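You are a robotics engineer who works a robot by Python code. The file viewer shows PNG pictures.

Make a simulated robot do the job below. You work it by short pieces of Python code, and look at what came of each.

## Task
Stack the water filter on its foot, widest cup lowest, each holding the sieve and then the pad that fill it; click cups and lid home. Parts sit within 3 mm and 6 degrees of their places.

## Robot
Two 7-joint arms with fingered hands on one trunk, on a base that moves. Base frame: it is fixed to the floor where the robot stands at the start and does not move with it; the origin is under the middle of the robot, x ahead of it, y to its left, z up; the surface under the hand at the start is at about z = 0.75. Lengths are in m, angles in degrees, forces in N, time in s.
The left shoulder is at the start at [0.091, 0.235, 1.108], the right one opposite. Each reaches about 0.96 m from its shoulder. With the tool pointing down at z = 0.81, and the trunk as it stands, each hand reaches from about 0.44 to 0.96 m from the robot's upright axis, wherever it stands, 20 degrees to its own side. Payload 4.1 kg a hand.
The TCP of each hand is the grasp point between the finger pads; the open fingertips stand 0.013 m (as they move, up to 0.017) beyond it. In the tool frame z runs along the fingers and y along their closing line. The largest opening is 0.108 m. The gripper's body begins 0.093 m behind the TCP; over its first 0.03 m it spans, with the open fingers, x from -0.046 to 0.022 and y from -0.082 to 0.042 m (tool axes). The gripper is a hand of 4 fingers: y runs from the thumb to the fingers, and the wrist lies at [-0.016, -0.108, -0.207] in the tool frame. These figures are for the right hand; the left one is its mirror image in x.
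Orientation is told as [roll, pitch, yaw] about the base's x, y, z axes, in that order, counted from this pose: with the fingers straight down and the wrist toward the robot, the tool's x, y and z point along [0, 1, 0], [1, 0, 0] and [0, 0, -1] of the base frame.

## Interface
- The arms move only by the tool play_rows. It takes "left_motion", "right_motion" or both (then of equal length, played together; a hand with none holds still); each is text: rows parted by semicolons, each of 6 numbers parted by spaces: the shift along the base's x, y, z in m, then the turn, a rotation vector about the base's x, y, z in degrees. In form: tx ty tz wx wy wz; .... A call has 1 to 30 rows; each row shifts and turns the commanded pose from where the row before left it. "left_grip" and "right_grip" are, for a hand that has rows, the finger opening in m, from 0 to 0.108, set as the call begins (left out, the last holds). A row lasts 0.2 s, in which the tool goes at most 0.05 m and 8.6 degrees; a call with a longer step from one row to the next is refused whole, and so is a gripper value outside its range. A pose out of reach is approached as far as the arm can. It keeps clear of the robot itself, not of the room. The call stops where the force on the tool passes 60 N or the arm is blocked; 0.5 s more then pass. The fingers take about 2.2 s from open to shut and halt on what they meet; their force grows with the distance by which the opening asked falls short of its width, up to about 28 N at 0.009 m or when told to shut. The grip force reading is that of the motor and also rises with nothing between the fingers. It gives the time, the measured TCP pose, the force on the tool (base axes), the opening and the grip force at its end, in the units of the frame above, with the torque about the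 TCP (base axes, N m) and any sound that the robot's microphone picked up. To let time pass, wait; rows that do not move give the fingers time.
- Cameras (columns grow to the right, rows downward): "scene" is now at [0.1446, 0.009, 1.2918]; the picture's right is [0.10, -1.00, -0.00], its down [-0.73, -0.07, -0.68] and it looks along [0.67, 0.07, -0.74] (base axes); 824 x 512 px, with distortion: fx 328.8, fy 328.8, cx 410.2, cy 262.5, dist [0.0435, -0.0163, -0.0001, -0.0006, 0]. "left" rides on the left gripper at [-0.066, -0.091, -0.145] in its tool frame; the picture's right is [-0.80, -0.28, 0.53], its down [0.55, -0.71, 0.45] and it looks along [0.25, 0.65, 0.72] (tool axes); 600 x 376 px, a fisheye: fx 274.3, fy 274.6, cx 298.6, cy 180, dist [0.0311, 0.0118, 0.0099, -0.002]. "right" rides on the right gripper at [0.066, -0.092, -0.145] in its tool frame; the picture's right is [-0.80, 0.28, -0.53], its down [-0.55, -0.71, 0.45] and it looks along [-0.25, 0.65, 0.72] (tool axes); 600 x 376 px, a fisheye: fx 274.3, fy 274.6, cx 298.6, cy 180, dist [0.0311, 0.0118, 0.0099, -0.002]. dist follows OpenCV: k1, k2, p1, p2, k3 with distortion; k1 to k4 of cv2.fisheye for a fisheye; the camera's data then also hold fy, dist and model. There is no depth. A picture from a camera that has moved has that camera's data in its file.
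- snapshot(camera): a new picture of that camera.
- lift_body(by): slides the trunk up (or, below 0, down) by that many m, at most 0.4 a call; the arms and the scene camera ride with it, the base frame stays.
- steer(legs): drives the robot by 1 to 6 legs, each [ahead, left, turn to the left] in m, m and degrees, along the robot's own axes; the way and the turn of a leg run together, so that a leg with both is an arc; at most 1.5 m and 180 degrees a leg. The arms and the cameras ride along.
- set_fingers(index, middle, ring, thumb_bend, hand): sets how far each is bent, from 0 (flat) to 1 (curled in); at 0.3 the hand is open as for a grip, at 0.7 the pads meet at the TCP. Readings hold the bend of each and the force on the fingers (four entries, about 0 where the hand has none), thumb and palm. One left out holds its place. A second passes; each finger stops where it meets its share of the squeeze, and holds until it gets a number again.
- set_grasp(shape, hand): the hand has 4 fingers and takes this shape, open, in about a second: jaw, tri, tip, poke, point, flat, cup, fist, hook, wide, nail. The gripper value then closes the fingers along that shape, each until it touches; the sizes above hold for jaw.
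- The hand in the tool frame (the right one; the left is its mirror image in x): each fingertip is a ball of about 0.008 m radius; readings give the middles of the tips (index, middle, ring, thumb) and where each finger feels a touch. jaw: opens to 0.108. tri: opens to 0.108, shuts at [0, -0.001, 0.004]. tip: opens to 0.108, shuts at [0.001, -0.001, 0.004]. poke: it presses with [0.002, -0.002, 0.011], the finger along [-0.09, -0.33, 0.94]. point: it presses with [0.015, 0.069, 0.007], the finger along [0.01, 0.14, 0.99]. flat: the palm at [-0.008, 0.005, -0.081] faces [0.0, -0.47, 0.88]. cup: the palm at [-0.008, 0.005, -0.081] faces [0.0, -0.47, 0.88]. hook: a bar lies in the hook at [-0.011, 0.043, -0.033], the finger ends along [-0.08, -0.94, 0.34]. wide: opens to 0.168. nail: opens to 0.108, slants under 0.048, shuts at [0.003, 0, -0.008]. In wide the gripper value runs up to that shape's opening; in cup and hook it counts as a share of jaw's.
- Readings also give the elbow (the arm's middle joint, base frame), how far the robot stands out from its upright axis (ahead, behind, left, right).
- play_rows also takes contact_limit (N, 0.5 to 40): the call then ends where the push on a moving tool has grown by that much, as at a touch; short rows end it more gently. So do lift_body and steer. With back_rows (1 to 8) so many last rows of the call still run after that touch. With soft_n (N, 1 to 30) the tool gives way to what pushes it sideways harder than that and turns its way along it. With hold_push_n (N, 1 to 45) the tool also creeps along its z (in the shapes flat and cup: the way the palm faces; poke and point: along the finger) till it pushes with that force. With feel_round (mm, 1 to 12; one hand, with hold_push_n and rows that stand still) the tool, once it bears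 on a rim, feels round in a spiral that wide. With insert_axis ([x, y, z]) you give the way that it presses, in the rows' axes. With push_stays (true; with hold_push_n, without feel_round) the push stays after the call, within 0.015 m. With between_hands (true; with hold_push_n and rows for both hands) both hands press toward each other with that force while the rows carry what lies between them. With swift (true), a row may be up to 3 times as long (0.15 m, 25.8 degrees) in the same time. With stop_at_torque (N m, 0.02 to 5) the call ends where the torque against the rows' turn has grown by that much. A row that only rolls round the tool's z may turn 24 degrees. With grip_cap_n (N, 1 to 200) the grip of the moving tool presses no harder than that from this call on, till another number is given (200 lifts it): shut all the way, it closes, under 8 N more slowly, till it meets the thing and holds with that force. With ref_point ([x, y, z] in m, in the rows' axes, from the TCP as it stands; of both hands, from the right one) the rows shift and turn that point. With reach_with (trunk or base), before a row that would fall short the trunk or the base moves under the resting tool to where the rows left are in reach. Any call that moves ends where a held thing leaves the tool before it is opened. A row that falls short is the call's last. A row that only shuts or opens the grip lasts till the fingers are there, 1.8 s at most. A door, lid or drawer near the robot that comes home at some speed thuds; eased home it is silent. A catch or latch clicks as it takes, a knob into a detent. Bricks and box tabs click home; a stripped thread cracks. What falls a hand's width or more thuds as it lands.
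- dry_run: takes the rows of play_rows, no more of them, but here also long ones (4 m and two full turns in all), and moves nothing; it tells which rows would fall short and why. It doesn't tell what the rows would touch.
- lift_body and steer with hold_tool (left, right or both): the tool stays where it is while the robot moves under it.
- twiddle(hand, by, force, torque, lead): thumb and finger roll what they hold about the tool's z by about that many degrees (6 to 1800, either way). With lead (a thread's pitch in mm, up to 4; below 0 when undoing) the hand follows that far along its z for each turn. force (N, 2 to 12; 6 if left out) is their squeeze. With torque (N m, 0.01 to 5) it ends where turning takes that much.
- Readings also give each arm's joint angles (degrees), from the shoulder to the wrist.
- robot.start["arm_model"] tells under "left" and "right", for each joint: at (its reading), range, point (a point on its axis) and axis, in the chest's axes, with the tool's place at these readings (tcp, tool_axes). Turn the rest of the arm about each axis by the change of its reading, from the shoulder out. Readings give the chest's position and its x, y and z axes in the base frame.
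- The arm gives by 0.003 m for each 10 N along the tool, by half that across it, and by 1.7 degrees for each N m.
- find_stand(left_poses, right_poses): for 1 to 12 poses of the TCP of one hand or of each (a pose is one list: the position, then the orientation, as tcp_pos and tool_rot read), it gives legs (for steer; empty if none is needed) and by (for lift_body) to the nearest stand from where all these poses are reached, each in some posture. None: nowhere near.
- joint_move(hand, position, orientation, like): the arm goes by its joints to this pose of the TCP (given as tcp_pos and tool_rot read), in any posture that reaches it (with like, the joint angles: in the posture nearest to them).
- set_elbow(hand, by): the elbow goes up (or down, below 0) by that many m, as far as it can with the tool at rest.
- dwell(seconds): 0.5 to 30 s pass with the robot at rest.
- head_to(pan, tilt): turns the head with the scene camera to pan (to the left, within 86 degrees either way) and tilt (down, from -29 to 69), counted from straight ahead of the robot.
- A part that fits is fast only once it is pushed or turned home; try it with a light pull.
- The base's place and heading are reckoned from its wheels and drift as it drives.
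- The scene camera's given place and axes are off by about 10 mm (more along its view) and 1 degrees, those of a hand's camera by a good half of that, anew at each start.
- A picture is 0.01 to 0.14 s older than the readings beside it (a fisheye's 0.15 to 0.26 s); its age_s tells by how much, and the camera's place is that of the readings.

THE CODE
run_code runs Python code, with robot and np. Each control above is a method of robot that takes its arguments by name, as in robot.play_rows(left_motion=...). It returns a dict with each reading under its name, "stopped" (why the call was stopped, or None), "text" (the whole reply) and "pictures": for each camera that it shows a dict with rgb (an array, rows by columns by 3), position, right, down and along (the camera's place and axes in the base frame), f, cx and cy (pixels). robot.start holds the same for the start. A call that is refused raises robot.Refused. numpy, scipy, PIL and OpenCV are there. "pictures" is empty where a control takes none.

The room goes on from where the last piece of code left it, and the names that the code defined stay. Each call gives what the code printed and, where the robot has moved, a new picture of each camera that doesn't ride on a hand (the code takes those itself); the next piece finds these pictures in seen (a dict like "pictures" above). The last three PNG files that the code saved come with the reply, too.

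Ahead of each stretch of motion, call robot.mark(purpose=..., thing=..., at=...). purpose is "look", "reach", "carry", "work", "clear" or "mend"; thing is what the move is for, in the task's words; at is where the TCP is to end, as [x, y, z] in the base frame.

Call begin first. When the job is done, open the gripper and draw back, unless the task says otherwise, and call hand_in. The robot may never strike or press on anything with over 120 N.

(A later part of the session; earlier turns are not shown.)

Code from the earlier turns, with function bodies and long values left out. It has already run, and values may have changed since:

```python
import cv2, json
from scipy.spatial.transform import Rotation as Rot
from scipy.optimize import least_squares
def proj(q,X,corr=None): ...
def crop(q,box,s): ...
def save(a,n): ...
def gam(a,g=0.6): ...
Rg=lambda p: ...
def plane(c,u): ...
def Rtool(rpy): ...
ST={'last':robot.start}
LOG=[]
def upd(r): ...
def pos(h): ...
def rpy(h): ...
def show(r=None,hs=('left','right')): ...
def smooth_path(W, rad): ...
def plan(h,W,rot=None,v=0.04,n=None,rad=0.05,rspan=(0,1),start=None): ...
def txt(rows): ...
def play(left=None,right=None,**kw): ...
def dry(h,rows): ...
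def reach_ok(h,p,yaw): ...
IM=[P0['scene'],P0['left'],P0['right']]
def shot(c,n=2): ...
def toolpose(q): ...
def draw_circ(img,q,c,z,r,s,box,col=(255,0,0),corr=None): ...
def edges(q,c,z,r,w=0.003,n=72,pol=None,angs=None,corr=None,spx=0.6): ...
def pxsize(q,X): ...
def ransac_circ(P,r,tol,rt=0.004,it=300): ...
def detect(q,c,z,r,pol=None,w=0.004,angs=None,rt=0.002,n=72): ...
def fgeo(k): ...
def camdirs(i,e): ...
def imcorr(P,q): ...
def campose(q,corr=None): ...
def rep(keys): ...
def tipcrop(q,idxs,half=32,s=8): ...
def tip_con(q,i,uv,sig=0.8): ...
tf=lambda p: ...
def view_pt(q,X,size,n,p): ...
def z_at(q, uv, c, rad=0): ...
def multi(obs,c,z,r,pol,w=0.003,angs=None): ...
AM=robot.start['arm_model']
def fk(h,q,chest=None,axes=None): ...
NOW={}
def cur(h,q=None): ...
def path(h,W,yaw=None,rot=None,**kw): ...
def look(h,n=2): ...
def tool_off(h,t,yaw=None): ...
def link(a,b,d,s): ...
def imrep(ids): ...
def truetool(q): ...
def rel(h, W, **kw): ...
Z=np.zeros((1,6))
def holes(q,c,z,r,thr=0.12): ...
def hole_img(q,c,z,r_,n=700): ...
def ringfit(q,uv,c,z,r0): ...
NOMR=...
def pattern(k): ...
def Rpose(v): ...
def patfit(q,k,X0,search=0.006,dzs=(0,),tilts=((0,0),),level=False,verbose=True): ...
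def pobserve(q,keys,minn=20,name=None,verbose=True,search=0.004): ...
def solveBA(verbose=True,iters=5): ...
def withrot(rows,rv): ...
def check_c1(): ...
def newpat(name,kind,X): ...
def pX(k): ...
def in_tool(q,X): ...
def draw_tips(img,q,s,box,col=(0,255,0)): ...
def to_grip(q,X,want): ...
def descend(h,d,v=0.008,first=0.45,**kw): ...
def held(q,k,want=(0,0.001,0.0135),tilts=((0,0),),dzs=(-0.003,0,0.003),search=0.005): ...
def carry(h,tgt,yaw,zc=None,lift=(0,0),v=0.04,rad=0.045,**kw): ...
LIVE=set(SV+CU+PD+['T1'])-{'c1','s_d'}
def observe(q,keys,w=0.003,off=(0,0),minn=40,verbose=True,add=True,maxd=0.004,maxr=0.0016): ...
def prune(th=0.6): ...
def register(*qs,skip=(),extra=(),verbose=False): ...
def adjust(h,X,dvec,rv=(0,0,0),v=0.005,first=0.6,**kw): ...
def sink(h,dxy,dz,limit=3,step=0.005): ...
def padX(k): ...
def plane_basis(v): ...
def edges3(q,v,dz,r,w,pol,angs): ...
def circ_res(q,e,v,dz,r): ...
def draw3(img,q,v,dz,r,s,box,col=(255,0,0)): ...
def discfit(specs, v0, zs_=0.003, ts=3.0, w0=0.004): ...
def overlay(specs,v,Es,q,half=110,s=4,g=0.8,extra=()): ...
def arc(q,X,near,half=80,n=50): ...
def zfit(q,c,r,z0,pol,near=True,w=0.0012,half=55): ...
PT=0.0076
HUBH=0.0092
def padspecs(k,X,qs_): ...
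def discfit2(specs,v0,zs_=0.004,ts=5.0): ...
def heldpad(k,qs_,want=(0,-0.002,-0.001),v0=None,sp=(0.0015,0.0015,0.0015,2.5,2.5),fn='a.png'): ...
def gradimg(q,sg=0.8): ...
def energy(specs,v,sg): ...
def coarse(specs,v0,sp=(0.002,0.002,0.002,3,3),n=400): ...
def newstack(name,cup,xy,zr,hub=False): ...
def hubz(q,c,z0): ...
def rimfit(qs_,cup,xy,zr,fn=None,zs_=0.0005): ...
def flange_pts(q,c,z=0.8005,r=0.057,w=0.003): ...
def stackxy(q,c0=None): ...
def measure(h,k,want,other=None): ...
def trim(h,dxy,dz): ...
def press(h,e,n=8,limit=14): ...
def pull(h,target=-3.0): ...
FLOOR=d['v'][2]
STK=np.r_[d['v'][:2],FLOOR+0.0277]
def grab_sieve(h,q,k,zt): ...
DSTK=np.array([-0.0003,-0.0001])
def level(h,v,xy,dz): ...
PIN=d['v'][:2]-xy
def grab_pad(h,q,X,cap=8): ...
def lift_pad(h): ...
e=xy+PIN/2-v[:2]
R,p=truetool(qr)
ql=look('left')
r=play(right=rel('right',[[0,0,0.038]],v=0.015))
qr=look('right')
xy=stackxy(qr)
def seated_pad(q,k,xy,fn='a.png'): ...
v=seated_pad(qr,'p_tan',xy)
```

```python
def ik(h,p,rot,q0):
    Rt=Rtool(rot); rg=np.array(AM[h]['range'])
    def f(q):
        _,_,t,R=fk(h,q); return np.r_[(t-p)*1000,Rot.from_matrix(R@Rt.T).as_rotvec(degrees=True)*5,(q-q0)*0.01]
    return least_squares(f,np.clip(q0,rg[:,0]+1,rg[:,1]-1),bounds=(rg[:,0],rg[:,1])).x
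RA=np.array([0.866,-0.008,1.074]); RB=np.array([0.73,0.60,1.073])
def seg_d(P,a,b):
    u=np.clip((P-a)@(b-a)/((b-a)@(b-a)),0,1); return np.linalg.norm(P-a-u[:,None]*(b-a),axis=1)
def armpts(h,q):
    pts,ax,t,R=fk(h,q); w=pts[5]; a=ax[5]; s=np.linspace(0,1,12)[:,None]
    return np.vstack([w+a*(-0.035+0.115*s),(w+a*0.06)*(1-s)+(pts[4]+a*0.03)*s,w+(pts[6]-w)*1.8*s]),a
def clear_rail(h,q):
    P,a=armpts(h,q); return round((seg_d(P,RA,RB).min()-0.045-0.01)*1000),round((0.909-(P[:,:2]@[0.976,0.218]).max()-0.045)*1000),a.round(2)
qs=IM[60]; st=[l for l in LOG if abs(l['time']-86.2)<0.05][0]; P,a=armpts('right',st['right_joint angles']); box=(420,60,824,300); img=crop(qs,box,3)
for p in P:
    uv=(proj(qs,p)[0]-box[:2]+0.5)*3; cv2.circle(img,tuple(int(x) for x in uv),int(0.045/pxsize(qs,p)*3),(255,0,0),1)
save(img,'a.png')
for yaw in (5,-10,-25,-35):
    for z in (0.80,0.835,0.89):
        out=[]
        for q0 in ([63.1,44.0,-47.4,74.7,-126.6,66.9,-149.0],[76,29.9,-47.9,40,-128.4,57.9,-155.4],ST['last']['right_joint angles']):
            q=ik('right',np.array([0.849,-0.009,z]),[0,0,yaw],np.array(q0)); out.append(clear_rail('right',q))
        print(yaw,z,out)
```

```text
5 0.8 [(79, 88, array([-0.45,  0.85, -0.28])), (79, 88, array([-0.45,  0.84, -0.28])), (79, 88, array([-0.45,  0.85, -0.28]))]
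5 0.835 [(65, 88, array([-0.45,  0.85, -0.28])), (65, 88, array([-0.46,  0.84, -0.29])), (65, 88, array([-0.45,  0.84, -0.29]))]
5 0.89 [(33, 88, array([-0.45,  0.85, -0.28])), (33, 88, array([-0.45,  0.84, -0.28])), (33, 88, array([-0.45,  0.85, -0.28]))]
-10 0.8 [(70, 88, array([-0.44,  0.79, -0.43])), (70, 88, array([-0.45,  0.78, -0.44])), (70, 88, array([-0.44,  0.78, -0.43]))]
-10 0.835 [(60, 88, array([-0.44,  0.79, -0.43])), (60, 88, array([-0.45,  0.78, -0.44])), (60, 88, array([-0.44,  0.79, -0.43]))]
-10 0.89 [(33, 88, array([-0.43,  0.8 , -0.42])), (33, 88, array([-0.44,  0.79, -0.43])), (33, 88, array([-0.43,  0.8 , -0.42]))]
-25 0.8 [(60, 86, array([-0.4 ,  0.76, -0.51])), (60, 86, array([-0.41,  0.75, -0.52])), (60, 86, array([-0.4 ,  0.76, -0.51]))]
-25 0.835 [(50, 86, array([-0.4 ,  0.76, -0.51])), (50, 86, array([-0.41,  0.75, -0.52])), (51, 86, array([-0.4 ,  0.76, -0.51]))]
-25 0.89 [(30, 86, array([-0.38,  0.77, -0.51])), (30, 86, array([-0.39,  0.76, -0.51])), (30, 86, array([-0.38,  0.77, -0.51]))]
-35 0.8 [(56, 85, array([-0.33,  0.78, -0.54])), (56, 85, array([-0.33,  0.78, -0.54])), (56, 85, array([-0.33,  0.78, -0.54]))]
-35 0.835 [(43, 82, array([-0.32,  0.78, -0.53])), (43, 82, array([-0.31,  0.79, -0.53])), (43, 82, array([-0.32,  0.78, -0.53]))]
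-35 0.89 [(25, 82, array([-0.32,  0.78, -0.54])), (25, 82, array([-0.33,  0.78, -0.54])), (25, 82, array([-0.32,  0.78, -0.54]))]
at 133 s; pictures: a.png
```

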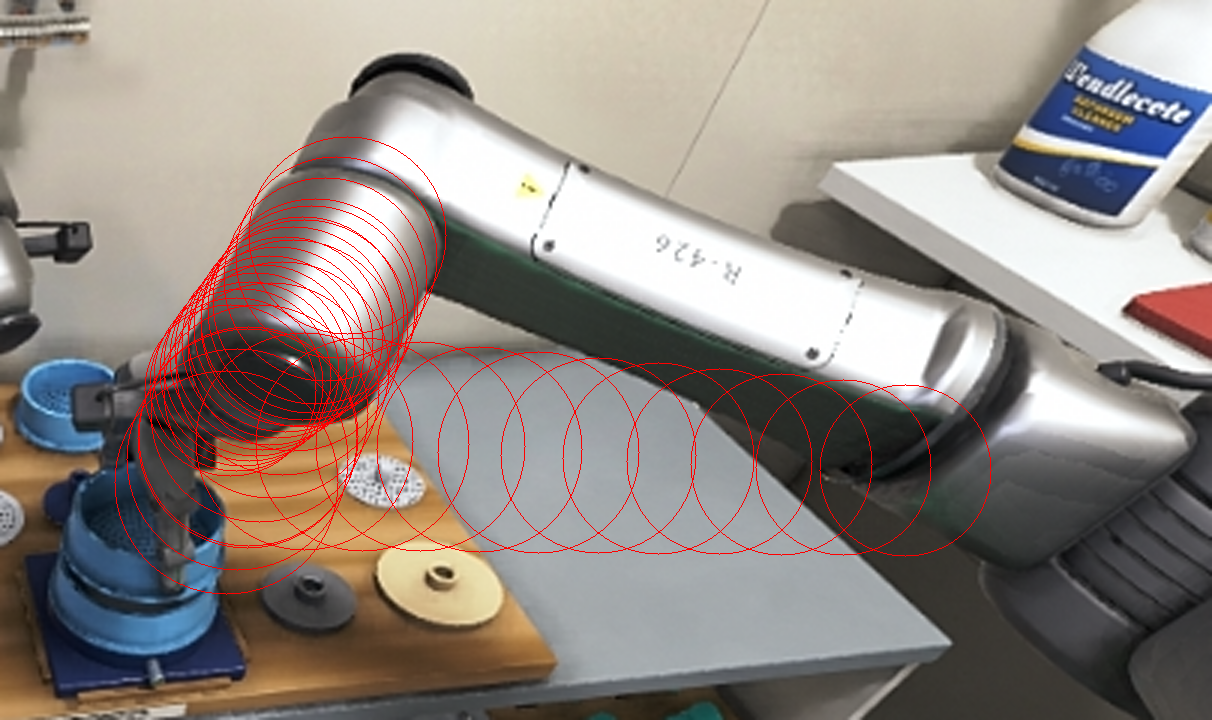

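```python
def armpts(h,q):
    pts,ax,t,R=fk(h,q); w=pts[5]; a=ax[5]*(1 if h=='left' else -1); s=np.linspace(0,1,12)[:,None]
    return np.vstack([w+a*(-0.035+0.115*s),(w+a*0.06)*(1-s)+(pts[4]+a*0.03)*s,w+(pts[6]-w)*1.8*s]),a
for z in (0.80,0.835,0.87): print(clear_rail('right',ik('right',np.array([0.849,-0.009,z]),[0,0,-5],np.array([63.1,44.0,-47.4,74.7,-126.6,66.9,-149.0]))))
robot.mark(purpose="reach",thing="third cup",at=[0.849,-0.009,0.80])
upd(robot.set_grasp(shape='tri',hand='right'))
tr=np.r_[pX('c3')[:2],0.834]
R_=path('right',[(0.76,-0.03,0.897),tr+[0,0,0.028],tr],yaw=-5,v=0.035,rad=0.03)
r=play(right=R_,right_grip=0.102); show(r,['right'])
qr=look('right'); register(qr); print(in_tool(qr,pX('c3')))
save(crop(qr,(0,60,450,376),3),'a.png')
```

```text
(66, 89, array([ 0.45, -0.81,  0.39]))
(59, 89, array([ 0.45, -0.81,  0.39]))
(45, 89, array([ 0.44, -0.81,  0.39]))
t 136.4 stopped: None
right [0.8498, -0.0074, 0.8352] [0.3, -0.1, -4.4] F [0.0, -0.4, -0.2] M [0.02, 0.02, 0.02] gap 0.1027 gf 0.1 [0.0, 0.0, 0.0, 0.1, 0.1, 0.0]
   tips [[0.0093, 0.0595, 0.0044], [-0.01, 0.0593, 0.0034], [-0.0266, -0.0066, -0.06], [-0.0074, -0.0582, 0.0029]] q [80.4, 17.1, -54.4, 37.5, -133.8, 64.0, -137.9]
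  > right joints allow a turn about the tool's z of: [30.0, -20.0]
img 84 right tool [ 0.8497 -0.0075  0.8342] [ 0.25 -0.07 -4.56]
84 right refs ['c3'] ['s_b', 'c3']
BA worst [(70, 's_c', 0.77), (72, 's_c', 0.72), (76, 'p_tan_h', 0.69), (66, 'p_tan_h', 0.62)] median 0.16
[-0.00205526 -0.00081683  0.05554695]
at 136 s; pictures: scene, a.png
```

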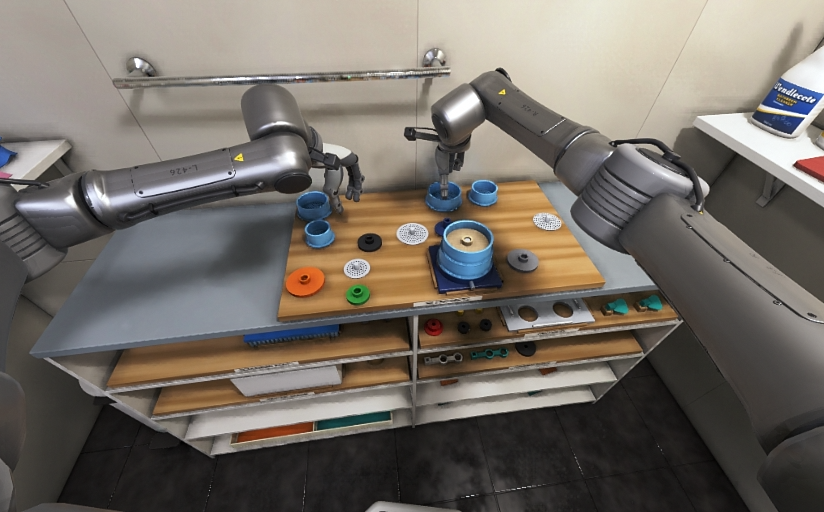

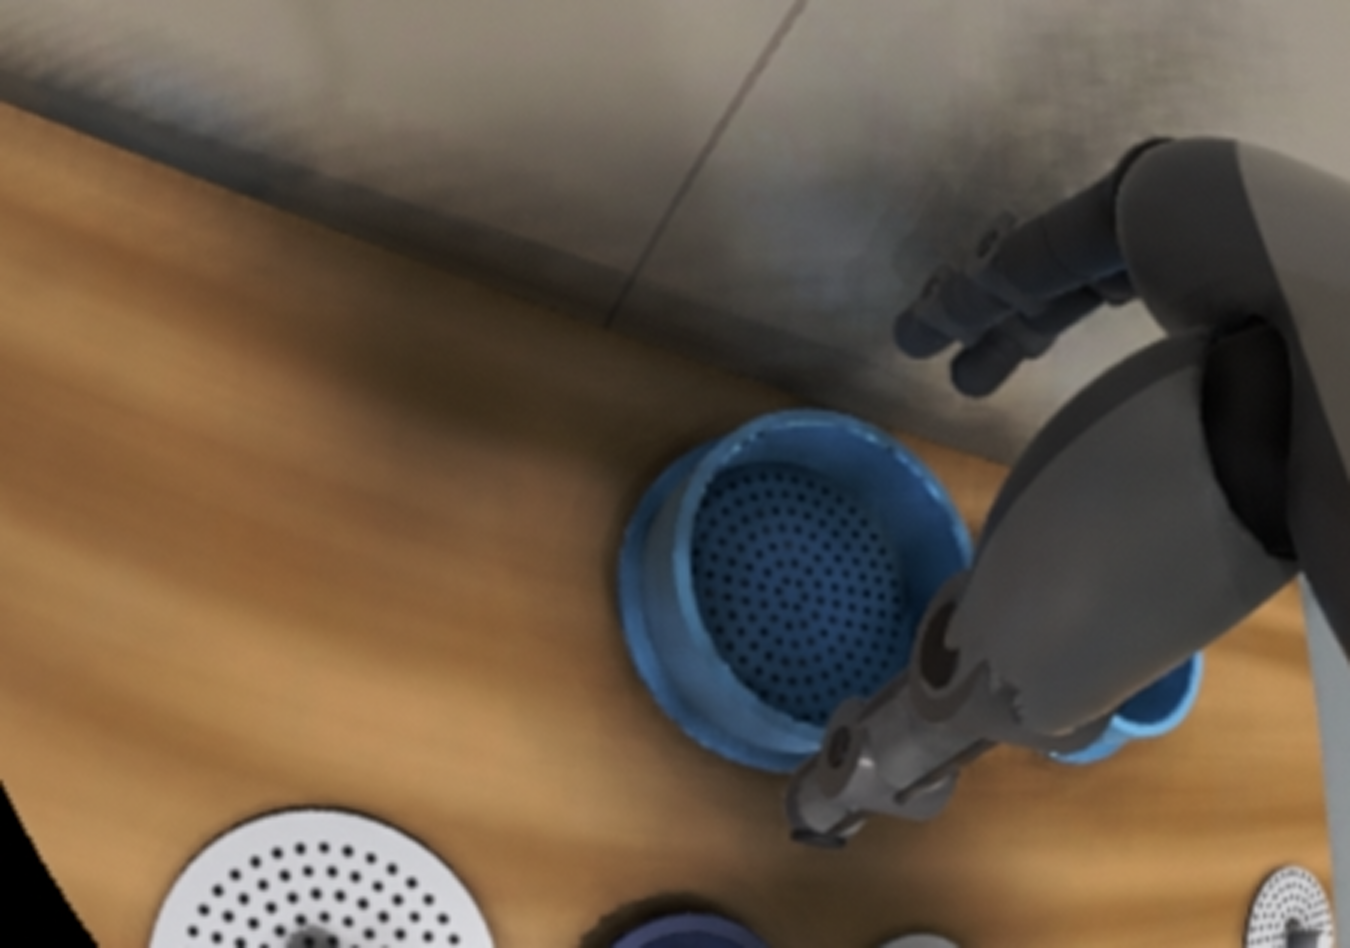

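```python
def grab_cup(h,q,k):
    d=to_grip(q,pX(k),(-0.002 if h=='right' else 0.002,0.0005,0.0195)); print('descend',(d*1000).round(1))
    r=play(**{h:rel(h,[[d[0],d[1],d[2]*0.35],d],v=0.011,rad=0.005)}); show(r,[h])
    r=play(**{h:np.zeros((3,6)),h+'_grip':0.0},grip_cap_n=200); show(r,[h]); LIVE.discard(k); cur(h)
    return r[h+'_finger forces'][4]>3
if grab_cup('right',qr,'c3'):
    robot.mark(purpose="carry",thing="third cup",at=[STK[0],STK[1],STK[2]+0.023])
    p=NOW['right'][0]; tgt=np.r_[xy,STK[2]+0.012+0.029]-tool_off('right',(-0.002,0.0005,0),10)
    r=play(right=path('right',[p+[-0.006,0,0.055],[0.75,-0.03,tgt[2]+0.022],tgt+[0,0,0.022],tgt],yaw=10,v=0.038,rad=0.035,rspan=(0.3,0.95))); show(r,['right'])
    qr,v,xy=measure('right','c3',(-0.002,0,0.0195)); print('off',((v[:2]-xy)*1000).round(1),'gap',round((v[2]-0.0088-STK[2])*1000,1))
    save(crop(qr,(0,0,450,376),3),'a.png')
```

```text
descend [ -1.3   0.2 -36. ]
t 138.2 stopped: None
right [0.8492, -0.008, 0.7971] [0.3, -0.2, -4.4] F [0.7, 0.1, 0.2] M [0.03, 0.02, 0.01] gap 0.1027 gf 0.2 [0.0, 0.0, 0.0, 0.0, 0.0, 0.0]
   tips [[0.0093, 0.0595, 0.0044], [-0.01, 0.0593, 0.0034], [-0.0266, -0.0066, -0.06], [-0.0074, -0.0582, 0.0029]] q [78.1, 16.0, -55.7, 36.3, -134.7, 60.7, -137.1]
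  > right joints allow a turn about the tool's z of: [30.0, -20.0]
t 140.3 stopped: None
right [0.8491, -0.0079, 0.7971] [0.3, -0.2, -4.4] F [0.5, -0.5, -0.5] M [0.0, 0.01, 0.02] gap 0.0801 gf 27.8 [13.3, 13.1, 0.0, 0.0, 25.9, 0.0]
   tips [[0.0102, 0.0468, 0.0047], [-0.0083, 0.046, 0.0044], [-0.0268, -0.0054, -0.069], [-0.0053, -0.0481, 0.0032]] q [78.1, 16.0, -55.7, 36.3, -134.7, 60.8, -137.1]
  > left_mean force: [0.16, -0.24, 0.01]
  > right_mean force: [-0.26, -0.06, -0.01]
  > right_touch: [[0.0088, 0.0411, 0.0051], [-0.0086, 0.0413, 0.0032], -, [-0.0053, -0.0433, 0.0038]]
  > right joints allow a turn about the tool's z of: [30.0, -20.0]
t 143.8 stopped: None
right [0.6173, -0.0559, 0.9053] [0.0, -0.1, 10.7] F [-0.5, 0.0, -2.2] M [0.0, 0.0, -0.04] gap 0.0806 gf 27.7 [12.8, 12.6, 0.0, 0.1, 25.3, 0.0]
   tips [[0.01, 0.0449, 0.0054], [-0.0083, 0.046, 0.0044], [-0.0276, -0.0057, -0.0708], [-0.0053, -0.0481, 0.0032]] q [71.6, 45.3, -53.1, 105.9, -126.1, 85.1, -121.3]
  > right_touch: [[0.0094, 0.0407, 0.0055], [-0.0084, 0.0404, 0.0041], -, [-0.0052, -0.0433, 0.0024]]
  > right joints allow a turn about the tool's z of: [330.0, -40.0]
img 85 right tool [ 0.6166 -0.0565  0.9055] [ 0.06 -0.25 10.45]
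85 right refs ['c6', 'p_grey', 'p_green', 's_f', 's_b', 'p_black', 'p_green_h', 'p_black_h'] ['s_f', 's_b']
BA worst [(70, 's_c', 0.77), (72, 's_c', 0.72), (76, 'p_tan_h', 0.69), (66, 'p_tan_h', 0.62)] median 0.16
stack 85 right [ 0.6177 -0.058 ] inl 50 sd [0.07 0.09]
pat 85 c3 n 125 / 168 rms 0.09 [ 0.6149 -0.0557  0.8887] tilt [-0.14 -0.09] ph 58.3 sdz 0.12
   in tool [ 1.1 -1.6 16.8]
off [-2.8  2.3] gap 15.7
at 144 s; pictures: scene, a.png
```

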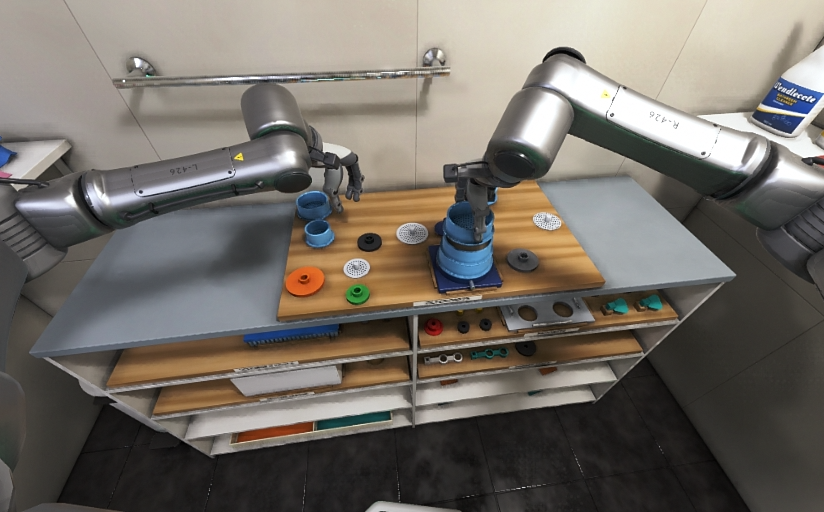

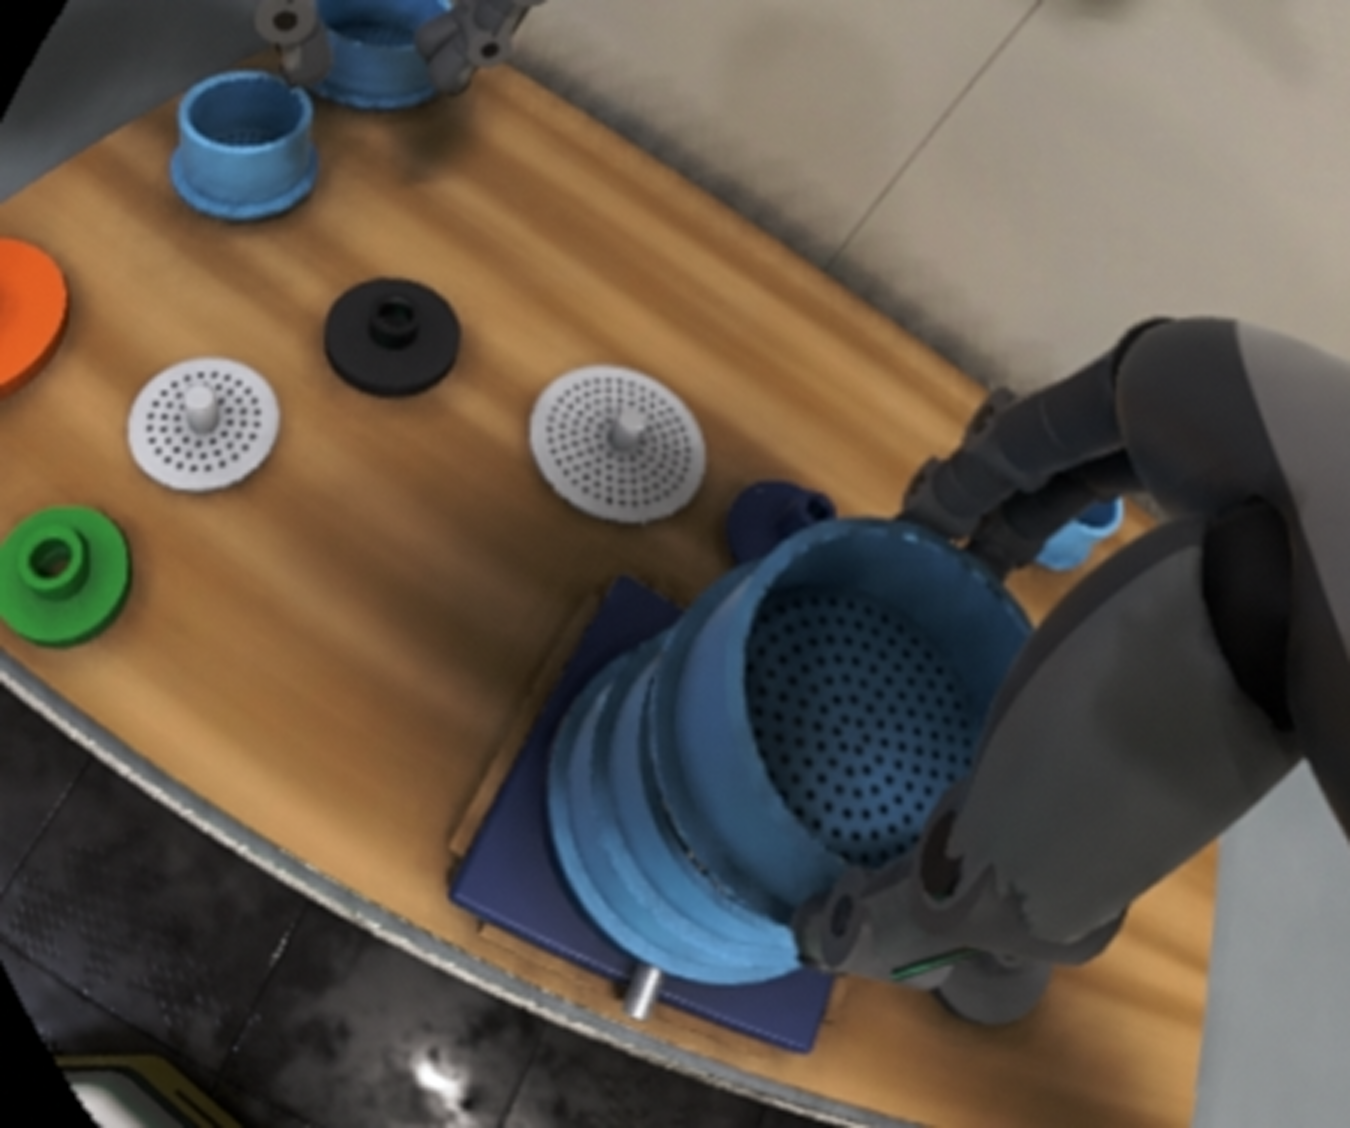

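```python
def seat_cup(h,k,v,xy,want,name):
    gap=v[2]-0.0088-STK[2]
    r=level(h,v,xy,-(gap-0.0032))
    for it in range(2):
        q,v,xy=measure(h,k,want); e=xy-v[:2]; gap=v[2]-0.0088-STK[2]; print('off',(-e*1000).round(1),'gap',round(gap*1000,1))
        if np.linalg.norm(e)<0.0015 or it==1: break
        trim(h,e,-max(0,min(0.002,gap-0.0015)))
    if np.linalg.norm(e)>0.0016 or np.degrees(np.linalg.norm(v[3:5]))>1.5: print('not aligned'); return q,v,xy,False
    robot.mark(purpose="work",thing=name,at=[STK[0],STK[1],STK[2]+0.022])
    r=press(h,e,n=int(np.ceil((gap+0.013)/0.002)))
    q,v,xy=measure(h,k,want); print('off',((v[:2]-xy)*1000).round(1),'floor above rim',round((v[2]-STK[2])*1000,1))
    return q,v,xy,('snap' in r['text'] or 'click' in r['text'])
qr,v,xy,ok=seat_cup('right','c3',v,xy,(0.001,-0.0016,0.0168),'third cup'); print(ok)
```

```text
img 86 right tool [ 0.6209 -0.0569  0.8943] [ 1.000e-02 -1.900e-01  1.052e+01]
86 right refs ['c6', 'p_grey', 's_f', 's_b', 'p_black', 'p_green_h', 'p_black_h'] ['s_f', 's_b']
BA worst [(70, 's_c', 0.77), (72, 's_c', 0.72), (76, 'p_tan_h', 0.68), (66, 'p_tan_h', 0.62)] median 0.16
stack 86 right [ 0.6178 -0.0579] inl 51 sd [0.07 0.09]
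pat 86 c3 n 125 / 168 rms 0.09 [ 0.6189 -0.057   0.8766] tilt [-0.19 -0.08] ph 58.3 sdz 0.12
   in tool [ 1.1 -1.6 16.8]
off [1.1 0.9] gap 3.6
t 147.6 stopped: stopped in row 10 (right hand): the force on the tool changed by as much as was asked; the commanded pose now lies on the row's line, as far along as the tool got
right [0.6189, -0.0584, 0.8844] [0.0, -0.2, 10.7] F [-0.2, 1.4, 1.4] M [-0.01, 0.05, 0.03] gap 0.0807 gf 28.0 [13.4, 13.0, 0.0, 0.0, 26.3, 0.0]
   tips [[0.01, 0.0449, 0.0054], [-0.0089, 0.0445, 0.0039], [-0.0276, -0.0057, -0.0708], [-0.0053, -0.0481, 0.0032]] q [70.0, 45.3, -54.4, 105.6, -127.7, 83.1, -121.2]
  > right_touch: [[0.0098, 0.0408, 0.0051], [-0.008, 0.0409, 0.0042], -, [-0.0056, -0.0428, 0.0035]]
  > right joints allow a turn about the tool's z of: [310.0, -40.0]
  > heard: snap
  > stopped in row 10 (right hand): the force on the tool changed by as much as was asked; the commanded pose now lies on the row's line, as far along as the tool got
img 87 right tool [ 0.6212 -0.0588  0.8849] [ 0.06 -0.34 10.62]
87 right refs ['c6', 's_f', 's_b', 'p_black', 'p_green_h', 'p_black_h'] ['s_f', 's_b']
BA worst [(70, 's_c', 0.77), (72, 's_c', 0.72), (76, 'p_tan_h', 0.69), (66, 'p_tan_h', 0.62)] median 0.16
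stack 87 right [ 0.6177 -0.0579] inl 52 sd [0.06 0.08]
pat 87 c3 n 129 / 168 rms 0.11 [ 0.6175 -0.058   0.8679] tilt [0.16 0.08] ph 58.3 sdz 0.12
   in tool [ 1.3 -2.  16.4]
off [-0.2 -0. ] floor above rim 3.7
True
at 148 s; pictures: scene
```

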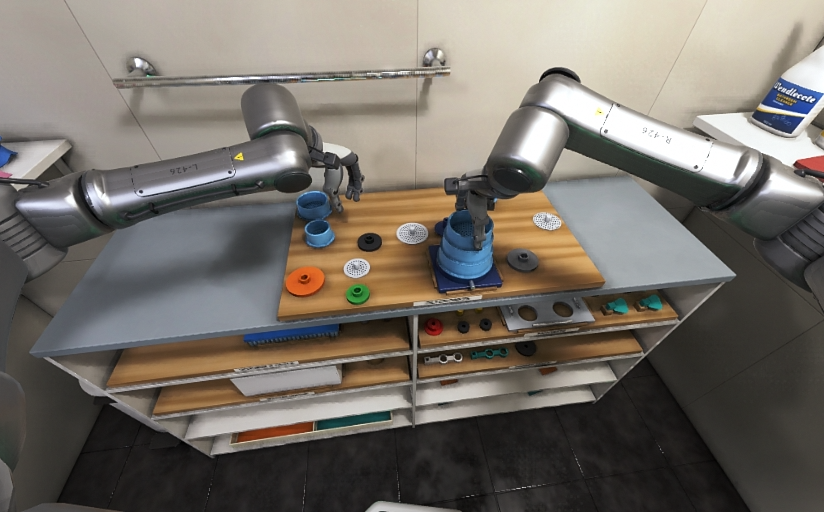

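```python
def finish_cup(h,k,name,opening,rise=0.038):
    global FLOOR,STK,DSTK
    r=pull(h); assert r[h+'_mean force'][2]<-1.5
    robot.mark(purpose="clear",thing=name,at=[STK[0],STK[1],STK[2]+0.06])
    r=play(**{h:Z,h+'_grip':opening}); show(r,[h])
    r=play(**{h:rel(h,[[0,0,rise]],v=0.015)})
    q=look(h); register(q); xy=stackxy(q); d=patfit(q,k,np.r_[xy,FLOOR+0.032]); print('pitch',round((d['v'][2]-FLOOR)*1000,1))
    FLOOR=d['v'][2]; STK=np.r_[d['v'][:2],FLOOR+0.0277]; DSTK=d['v'][:2]-xy; return q
qr=finish_cup('right','c3','third cup',0.098)
robot.mark(purpose="reach",thing="third sieve",at=[0.716,0.061,0.787])
tr=np.r_[pX('s_e')[:2],0.825]; tl=np.r_[pX('s_b')[:2],0.815]; p=NOW['right'][0]
R_=path('right',[[p[0]+0.07,p[1]-0.10,p[2]],tr+[0,0,0.05],tr],yaw=0,v=0.04,rad=0.04)
L_=path('left',[tl+[0,0.01,0.04],tl],yaw=-30,n=len(R_)-3,rad=0.04); L_=np.vstack([np.zeros((3,6)),L_])
r=play(left=L_,right=R_,right_grip=0.032); show(r)
qr=look('right'); ql=look('left'); register(qr,ql)
print(in_tool(qr,pX('s_e')),in_tool(ql,pX('s_b')))
save(crop(ql,(150,60,600,376),3),'a.png'); save(crop(qr,(150,120,450,376),3),'b.png')
```

```text
pull 2.2 mm [0.62, 0.96, -2.09] [] None
t 150.2 stopped: None
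right [0.6177, -0.0597, 0.8857] [0.0, -0.2, 10.7] F [-0.1, 0.1, -0.7] M [0.03, 0.02, -0.01] gap 0.1004 gf 0.0 [0.1, 0.1, 0.0, 0.2, 0.1, 0.0]
   tips [[0.0103, 0.0572, 0.0049], [-0.0095, 0.0554, 0.0036], [-0.0268, -0.0084, -0.0609], [-0.0074, -0.0563, 0.0025]] q [70.1, 45.3, -54.3, 105.8, -127.6, 83.3, -121.1]
  > left_mean force: [0.06, 0.0, -0.16]
  > right_mean force: [0.98, 0.04, -1.17]
  > right joints allow a turn about the tool's z of: [310.0, -40.0]
img 88 right tool [ 0.6184 -0.0592  0.9245] [ 0.06 -0.21 10.5 ]
88 right refs ['c6', 'p_grey', 'p_green', 's_f', 's_b', 'p_black', 'p_green_h', 'p_black_h'] ['s_f', 's_b']
BA worst [(70, 's_c', 0.77), (72, 's_c', 0.72), (76, 'p_tan_h', 0.68), (66, 'p_tan_h', 0.63)] median 0.16
stack 88 right [ 0.6179 -0.0582] inl 54 sd [0.07 0.1 ]
pat 88 c3 n 144 / 168 rms 0.10 [ 0.6176 -0.058   0.8685] tilt [0.04 0.17] ph 58.3 sdz 0.15
pitch 32.0
t 154.7 stopped: None
left [0.7167, 0.06, 0.8162] [0.5, 0.1, -29.6] F [0.4, 0.1, -0.3] M [-0.02, -0.03, -0.04] gap 0.0284 gf 0.0 [0.0, 0.0, 0.0, 0.1, 0.0, 0.1]
   tips [[-0.0108, 0.023, 0.0034], [0.0089, 0.0238, 0.0038], [0.0273, -0.0081, -0.0593], [0.0017, -0.0245, 0.0031]] q [62.5, 40.0, -63.1, 99.5, 47.9, -64.0, 43.7]
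right [0.7911, -0.265, 0.824] [0.2, -0.3, 0.5] F [-0.2, -0.4, 0.0] M [0.02, 0.02, 0.01] gap 0.0336 gf 0.1 [0.0, 0.1, 0.1, 0.1, 0.0, 0.0]
   tips [[0.0089, 0.022, 0.0044], [-0.0093, 0.0232, 0.0046], [-0.0268, -0.0082, -0.0593], [-0.0015, -0.025, 0.0029]] q [63.3, 51.0, -51.8, 68.8, -121.3, 60.4, -149.6]
  > left joints allow a turn about the tool's z of: [100.0, -150.0]
  > right joints allow a turn about the tool's z of: [100.0, -10.0]
img 89 right tool [ 0.7921 -0.2646  0.8255] [ 0.27 -0.38  0.33]
img 90 left tool [0.7155 0.062  0.8156] [  0.55   0.18 -29.6 ]
89 right refs ['c5', 's_e', 's_c'] ['c5', 's_e', 's_c']
90 left refs ['c5', 's_b', 's_c'] ['s_b', 's_c']
BA worst [(70, 's_c', 0.77), (72, 's_c', 0.73), (76, 'p_tan_h', 0.68), (66, 'p_tan_h', 0.62)] median 0.16
[ 0.00034172 -0.00161244  0.04962496] [-0.0010439   0.00091102  0.04071708]
at 155 s; pictures: scene, a.png, b.png
```

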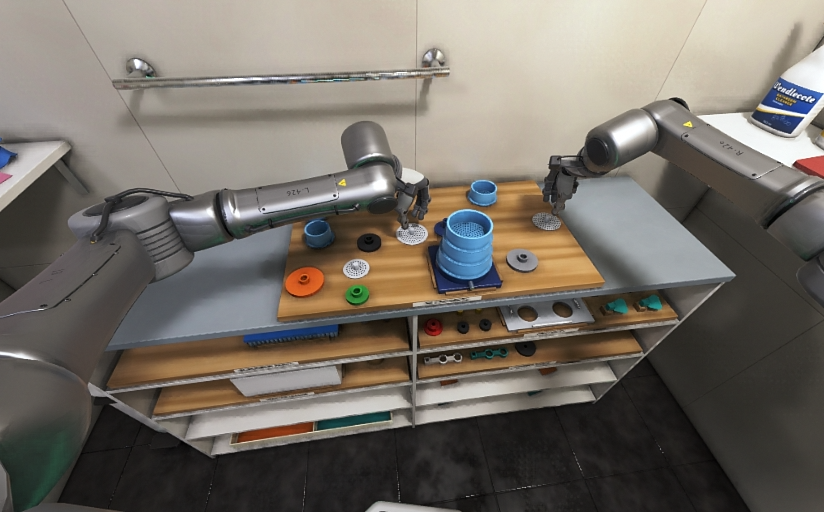

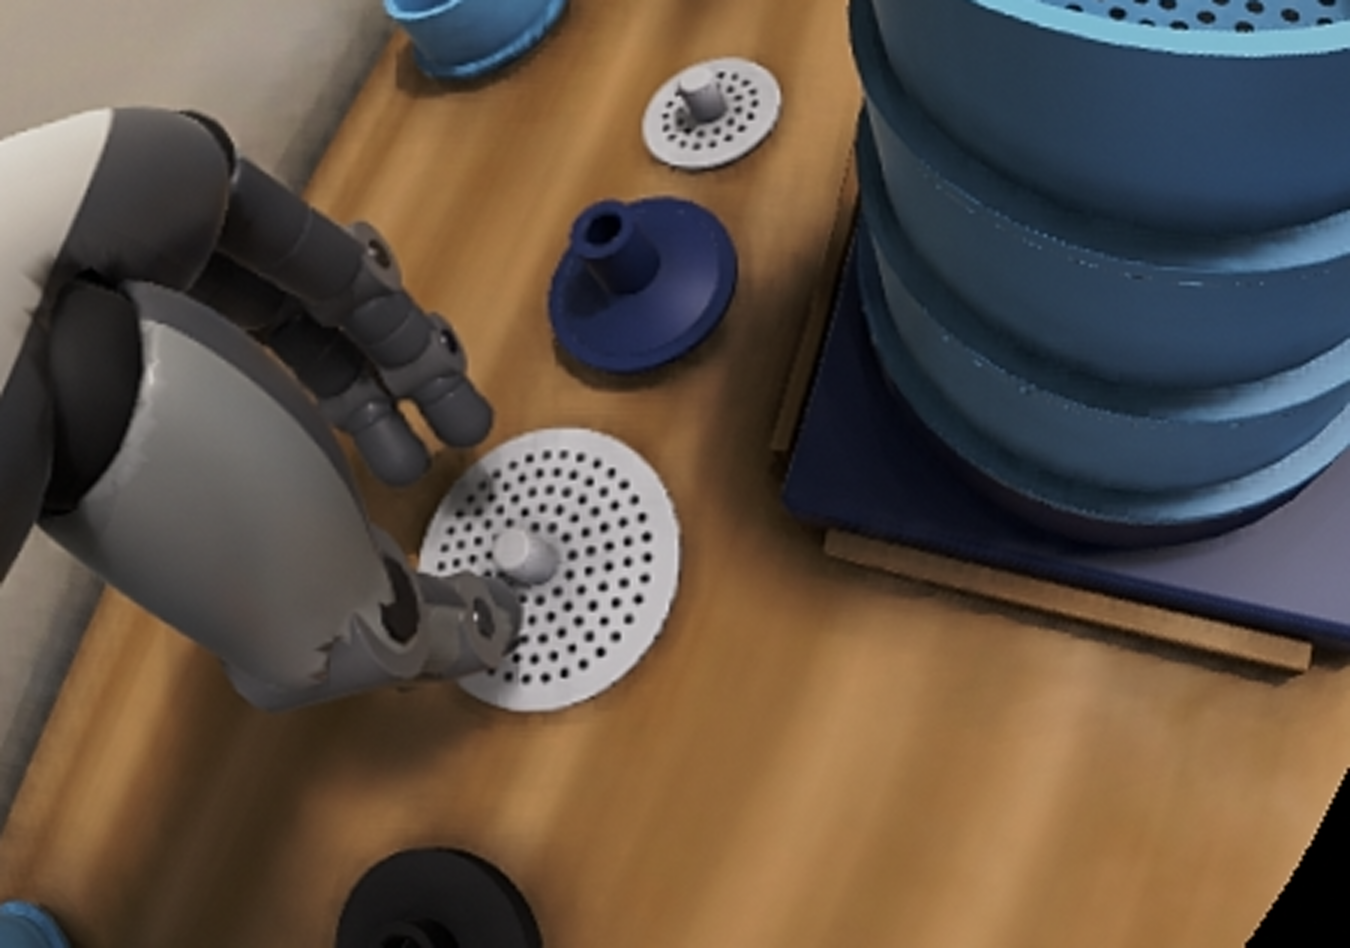

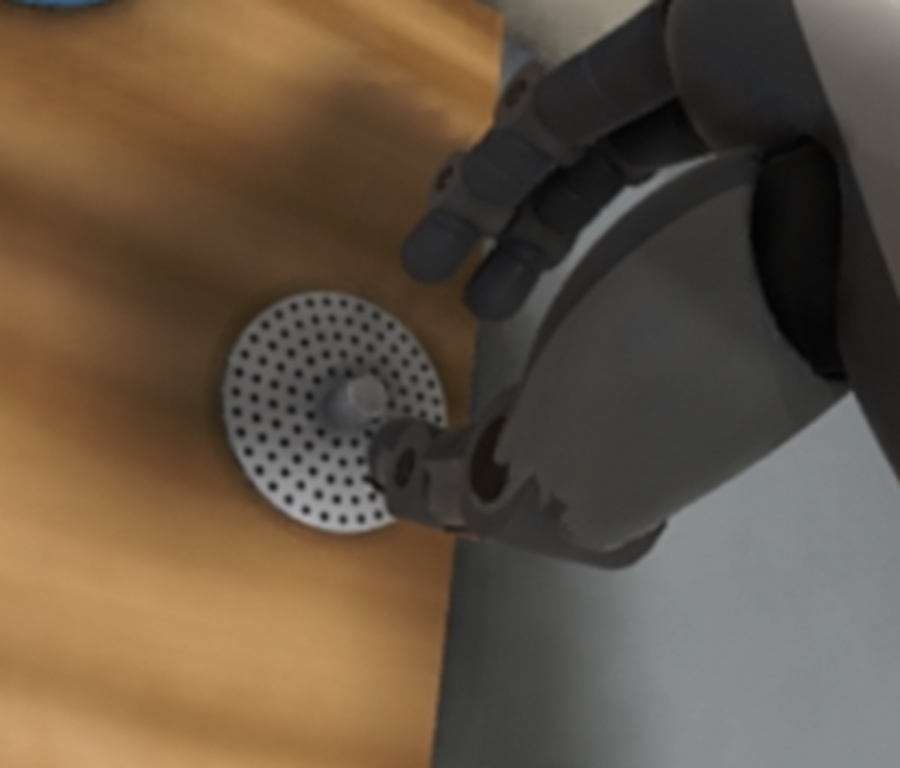

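```python
def grab_sieve(h,q,k,zt,cap=9):
    d=to_grip(q,pX(k),(0.0 ,0.0008,zt)); print('descend',(d*1000).round(1))
    r=play(**{h:rel(h,[[d[0],d[1],d[2]*0.45],d],v=0.007,rad=0.005)},contact_limit=3); show(r,[h])
    q=look(h); register(q); t=in_tool(q,pX(k)); print('in tool',(t*1000).round(1))
    if t[2]>zt+0.0022 or abs(t[0])>0.003:
        d=to_grip(q,pX(k),(0.0,0.0008,zt)); play(**{h:[np.r_[d/2,0,0,0]]*2},contact_limit=3)
    r=play(**{h:Z,h+'_grip':0.0},grip_cap_n=cap); show(r,[h]); LIVE.discard(k); cur(h)
    ff=r[h+'_finger forces']; return ff[4]>2 and ff[0]>1 and ff[1]>1
if grab_sieve('left',ql,'s_b',0.0112):
    robot.mark(purpose="carry",thing="third sieve",at=[STK[0],STK[1],FLOOR+0.015])
    tgt=np.r_[STK[:2],STK[2]+0.012+0.015]-tool_off('left',(0,0.003,0),-25)
    r=carry('left',tgt,-25,zc=tgt[2]+0.018,rad=0.04,v=0.038); show(r,['left'])
    ql,v,xy=measure('left','s_b',(0,0.003,0.012)); print('off',((v[:2]-xy-DSTK)*1000).round(1),'gap',round((v[2]-0.003-STK[2])*1000,1))
    save(crop(ql,(150,60,600,376),3),'a.png')
```

```text
descend [ -0.4  -0.7 -29.5]
t 156.6 stopped: None
left [0.7154, 0.0598, 0.7869] [0.5, 0.1, -29.6] F [0.1, -0.1, -0.1] M [-0.01, 0.01, -0.01] gap 0.0285 gf 0.0 [0.1, 0.0, 0.0, 0.1, 0.0, 0.0]
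   tips [[-0.0108, 0.023, 0.0034], [0.0089, 0.0238, 0.0038], [0.0273, -0.0081, -0.0593], [0.0017, -0.0245, 0.0031]] q [61.0, 39.2, -64.9, 98.0, 45.8, -61.5, 44.2]
  > left joints allow a turn about the tool's z of: [100.0, -150.0]
img 91 left tool [0.7145 0.0622 0.7846] [  0.5    0.14 -29.56]
91 left refs ['c5', 's_b', 's_c'] ['s_b', 's_c']
BA worst [(70, 's_c', 0.76), (72, 's_c', 0.73), (76, 'p_tan_h', 0.68), (66, 'p_tan_h', 0.62)] median 0.16
in tool [-0.5  0.5 11.2]
t 158.1 stopped: None
left [0.7155, 0.0599, 0.787] [0.5, 0.1, -29.6] F [-0.7, 0.6, 1.0] M [0.01, 0.01, 0.02] gap 0.0015 gf 6.3 [3.7, 1.9, 0.1, 0.0, 5.4, 0.0]
   tips [[-0.0101, 0.0086, 0.0046], [0.009, 0.01, 0.0041], [0.0274, -0.0078, -0.0615], [-0.0017, -0.0103, 0.0033]] q [61.0, 39.2, -64.9, 98.0, 45.8, -61.5, 44.2]
  > left_mean force: [-0.1, -0.03, 0.38]
  > left_touch: [[-0.0054, 0.0058, 0.0049], [0.0037, 0.0072, 0.0037], -, [-0.0007, -0.0024, 0.0022]]
  > right_mean force: [0.04, -0.12, -0.05]
  > left joints allow a turn about the tool's z of: [100.0, -150.0]
t 160.8 stopped: None
left [0.6163, -0.0595, 0.9245] [0.4, 0.0, -24.8] F [-0.2, 0.3, -0.3] M [-0.02, 0.01, 0.01] gap 0.0022 gf 6.0 [7.0, 7.3, 0.1, 0.1, 5.9, 0.1]
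   tips [[-0.0092, 0.0065, 0.0036], [0.0107, 0.0099, 0.0038], [0.0271, -0.0043, -0.0705], [-0.0013, -0.0071, 0.0022]] q [75.0, 31.9, -63.4, 114.3, 48.8, -85.8, 68.1]
  > left_touch: [[-0.0057, 0.0057, 0.0034], [0.0046, 0.0069, 0.0043], -, [-0.0014, -0.0028, 0.0055]]
  > left joints allow a turn about the tool's z of: [210.0, -140.0]
img 92 left tool [ 0.615  -0.0585  0.9234] [  0.51   0.13 -24.77]
92 left refs ['c5', 'p_grey', 's_e', 'c4', 'p_black', 'p_grey_h', 'p_black_h'] ['s_e']
BA worst [(70, 's_c', 0.76), (72, 's_c', 0.73), (76, 'p_tan_h', 0.68), (66, 'p_tan_h', 0.62)] median 0.16
stack 92 left [ 0.6179 -0.0581] inl 60 sd [0.07 0.07]
pat 92 s_b n 58 / 120 rms 0.07 [ 0.6198 -0.061   0.9133] tilt [1.6  1.92] ph 56.0 sdz 0.12
   in tool [-0.3  5.6 11. ]
off [ 2.1 -3.1] gap 14.1
at 161 s; pictures: scene, a.png
```

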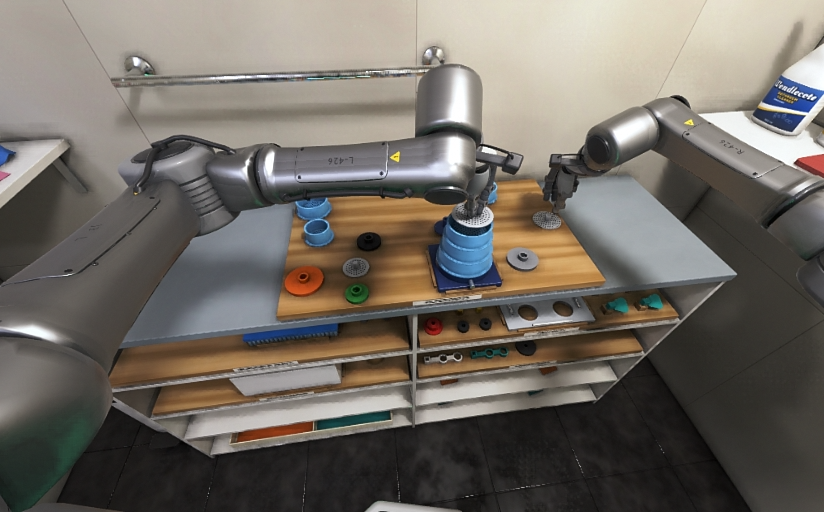

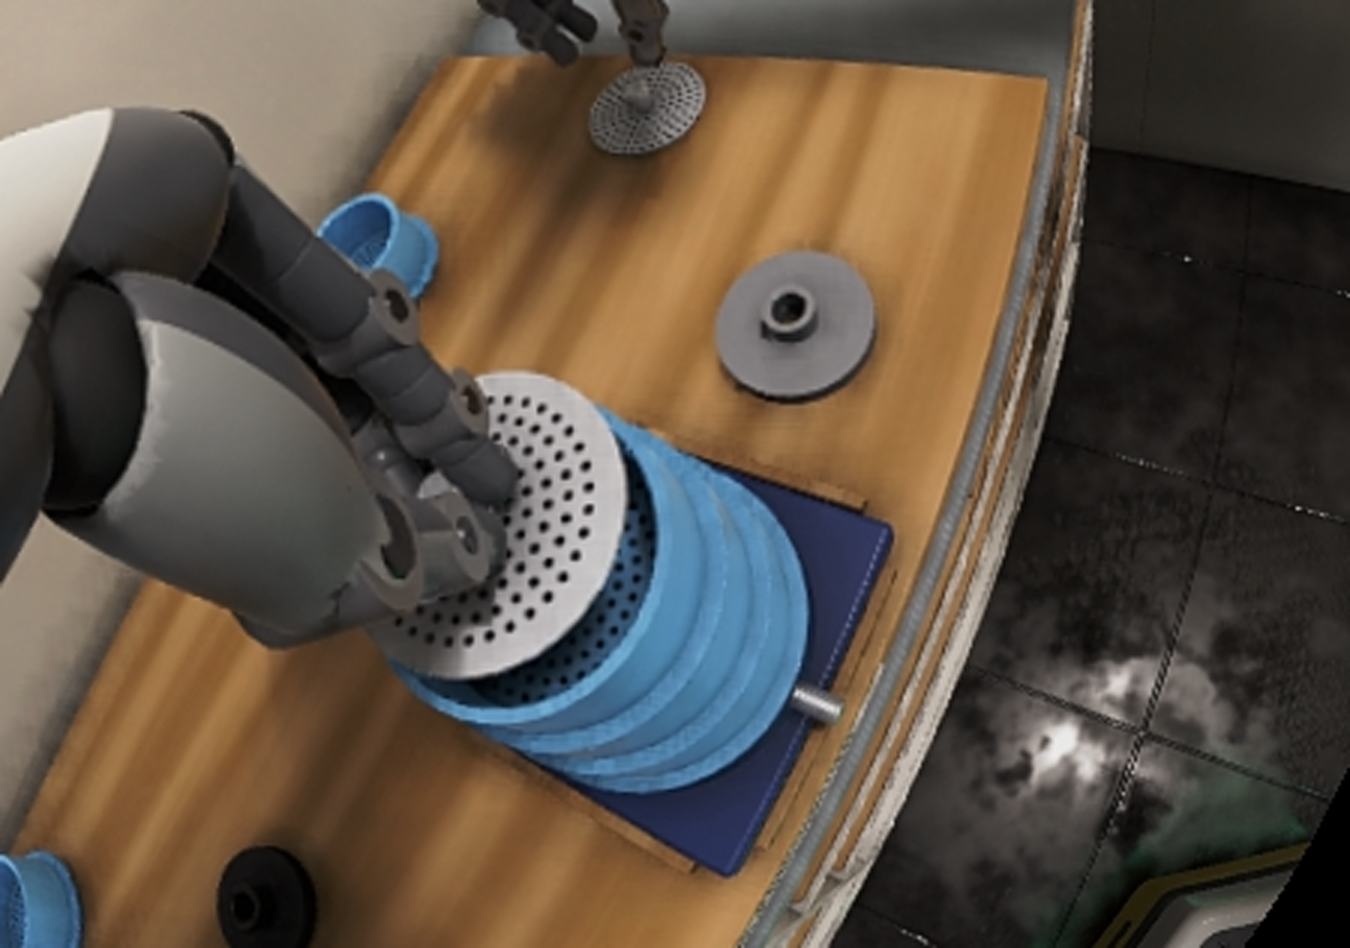

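```python
def seat_sieve(h,k,v,xy,depth=None):
    R,p=truetool(IM[max(i for i,q in enumerate(IM) if q['cam']==h)]); want=R.T@(v[:3]-p)
    gap=v[2]-0.003-STK[2]; r=level(h,v,xy+DSTK,-(gap-0.0035))
    for it in range(2):
        q,v,xy=measure(h,k,want); e=xy+DSTK-v[:2]; gap=v[2]-0.003-STK[2]; print('off',(-e*1000).round(1),'gap',round(gap*1000,1))
        if np.linalg.norm(e)<0.0014 or it==1: break
        trim(h,e,-max(0,min(0.003,gap-0.002)))
    if np.linalg.norm(e)>0.0015: print('not aligned'); return q,v,xy
    zt=FLOOR+0.003 if depth is None else STK[2]-depth
    r=sink(h,e,zt-v[2]-0.0005,step=0.004); show(r,[h])
    q,v,xy=measure(h,k,want); print('off',((v[:2]-xy-DSTK)*1000).round(1),'top over floor',round((v[2]-FLOOR)*1000,1)); return q,v,xy
ql,v,xy=seat_sieve('left','s_b',v,xy)
save(crop(ql,(150,60,600,376),3),'a.png')
```

```text
img 93 left tool [ 0.6128 -0.0559  0.9126] [ -0.2   -2.46 -24.57]
93 left refs ['c5', 'p_grey', 's_e', 'c4', 'p_black', 'p_grey_h'] ['s_e']
BA worst [(70, 's_c', 0.76), (72, 's_c', 0.73), (76, 'p_tan_h', 0.68), (66, 'p_tan_h', 0.63)] median 0.16
stack 93 left [ 0.6177 -0.0581] inl 59 sd [0.07 0.07]
pat 93 s_b n 61 / 120 rms 0.12 [ 0.6194 -0.0584  0.902 ] tilt [-0.42 -0.72] ph 56.5 sdz 0.12
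   in tool [-0.2  6.  11. ]
off [ 1.9 -0.5] gap 2.8
img 94 left tool [ 0.6113 -0.0564  0.9118] [ -0.21  -2.55 -24.71]
94 left refs ['p_grey', 's_e', 'p_grey_h', 'p_black_h'] ['s_e']
BA worst [(70, 's_c', 0.76), (72, 's_c', 0.73), (76, 'p_tan_h', 0.68), (66, 'p_tan_h', 0.63)] median 0.16
stack 94 left [ 0.6178 -0.0583] inl 58 sd [0.06 0.07]
pat 94 s_b n 61 / 120 rms 0.12 [ 0.6185 -0.0578  0.9015] tilt [-0.49 -0.87] ph 56.6 sdz 0.12
   in tool [-0.2  6.  11. ]
off [0.9 0.4] gap 2.3
t 165.1 stopped: None
left [0.6108, -0.0567, 0.8836] [-0.3, -2.5, -24.7] F [0.3, 0.3, 2.0] M [-0.03, 0.06, 0.03] gap 0.0007 gf 6.2 [6.5, 7.2, 0.1, 0.0, 9.1, 0.1]
   tips [[-0.0098, 0.0068, 0.0041], [0.0107, 0.0099, 0.0038], [0.0271, -0.0043, -0.0705], [-0.0013, -0.0071, 0.0022]] q [69.5, 32.1, -67.0, 115.9, 40.1, -82.2, 70.0]
  > left_touch: [[-0.006, 0.0064, 0.0047], [0.0046, 0.0079, 0.0047], -, [-0.0024, -0.0048, 0.0076]]
  > left joints allow a turn about the tool's z of: [220.0, -100.0]
img 95 left tool [ 0.6101 -0.0565  0.881 ] [ -0.31  -2.41 -24.7 ]
95 left refs ['c5', 'p_grey', 's_e', 'c4', 'p_black', 'p_grey_h', 'p_black_h'] ['s_e']
BA worst [(70, 's_c', 0.76), (72, 's_c', 0.73), (76, 'p_tan_h', 0.68), (66, 'p_tan_h', 0.63)] median 0.16
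stack 95 left [ 0.6178 -0.058 ] inl 58 sd [0.05 0.07]
pat 95 s_b n 37 / 120 rms 0.19 [ 0.6171 -0.0584  0.8698] tilt [-0.32 -0.49] ph 56.7 sdz 0.21
   in tool [ 0.1  6.6 11.8]
off [-0.5 -0.7] top over floor 1.3
at 165 s; pictures: scene, a.png
```

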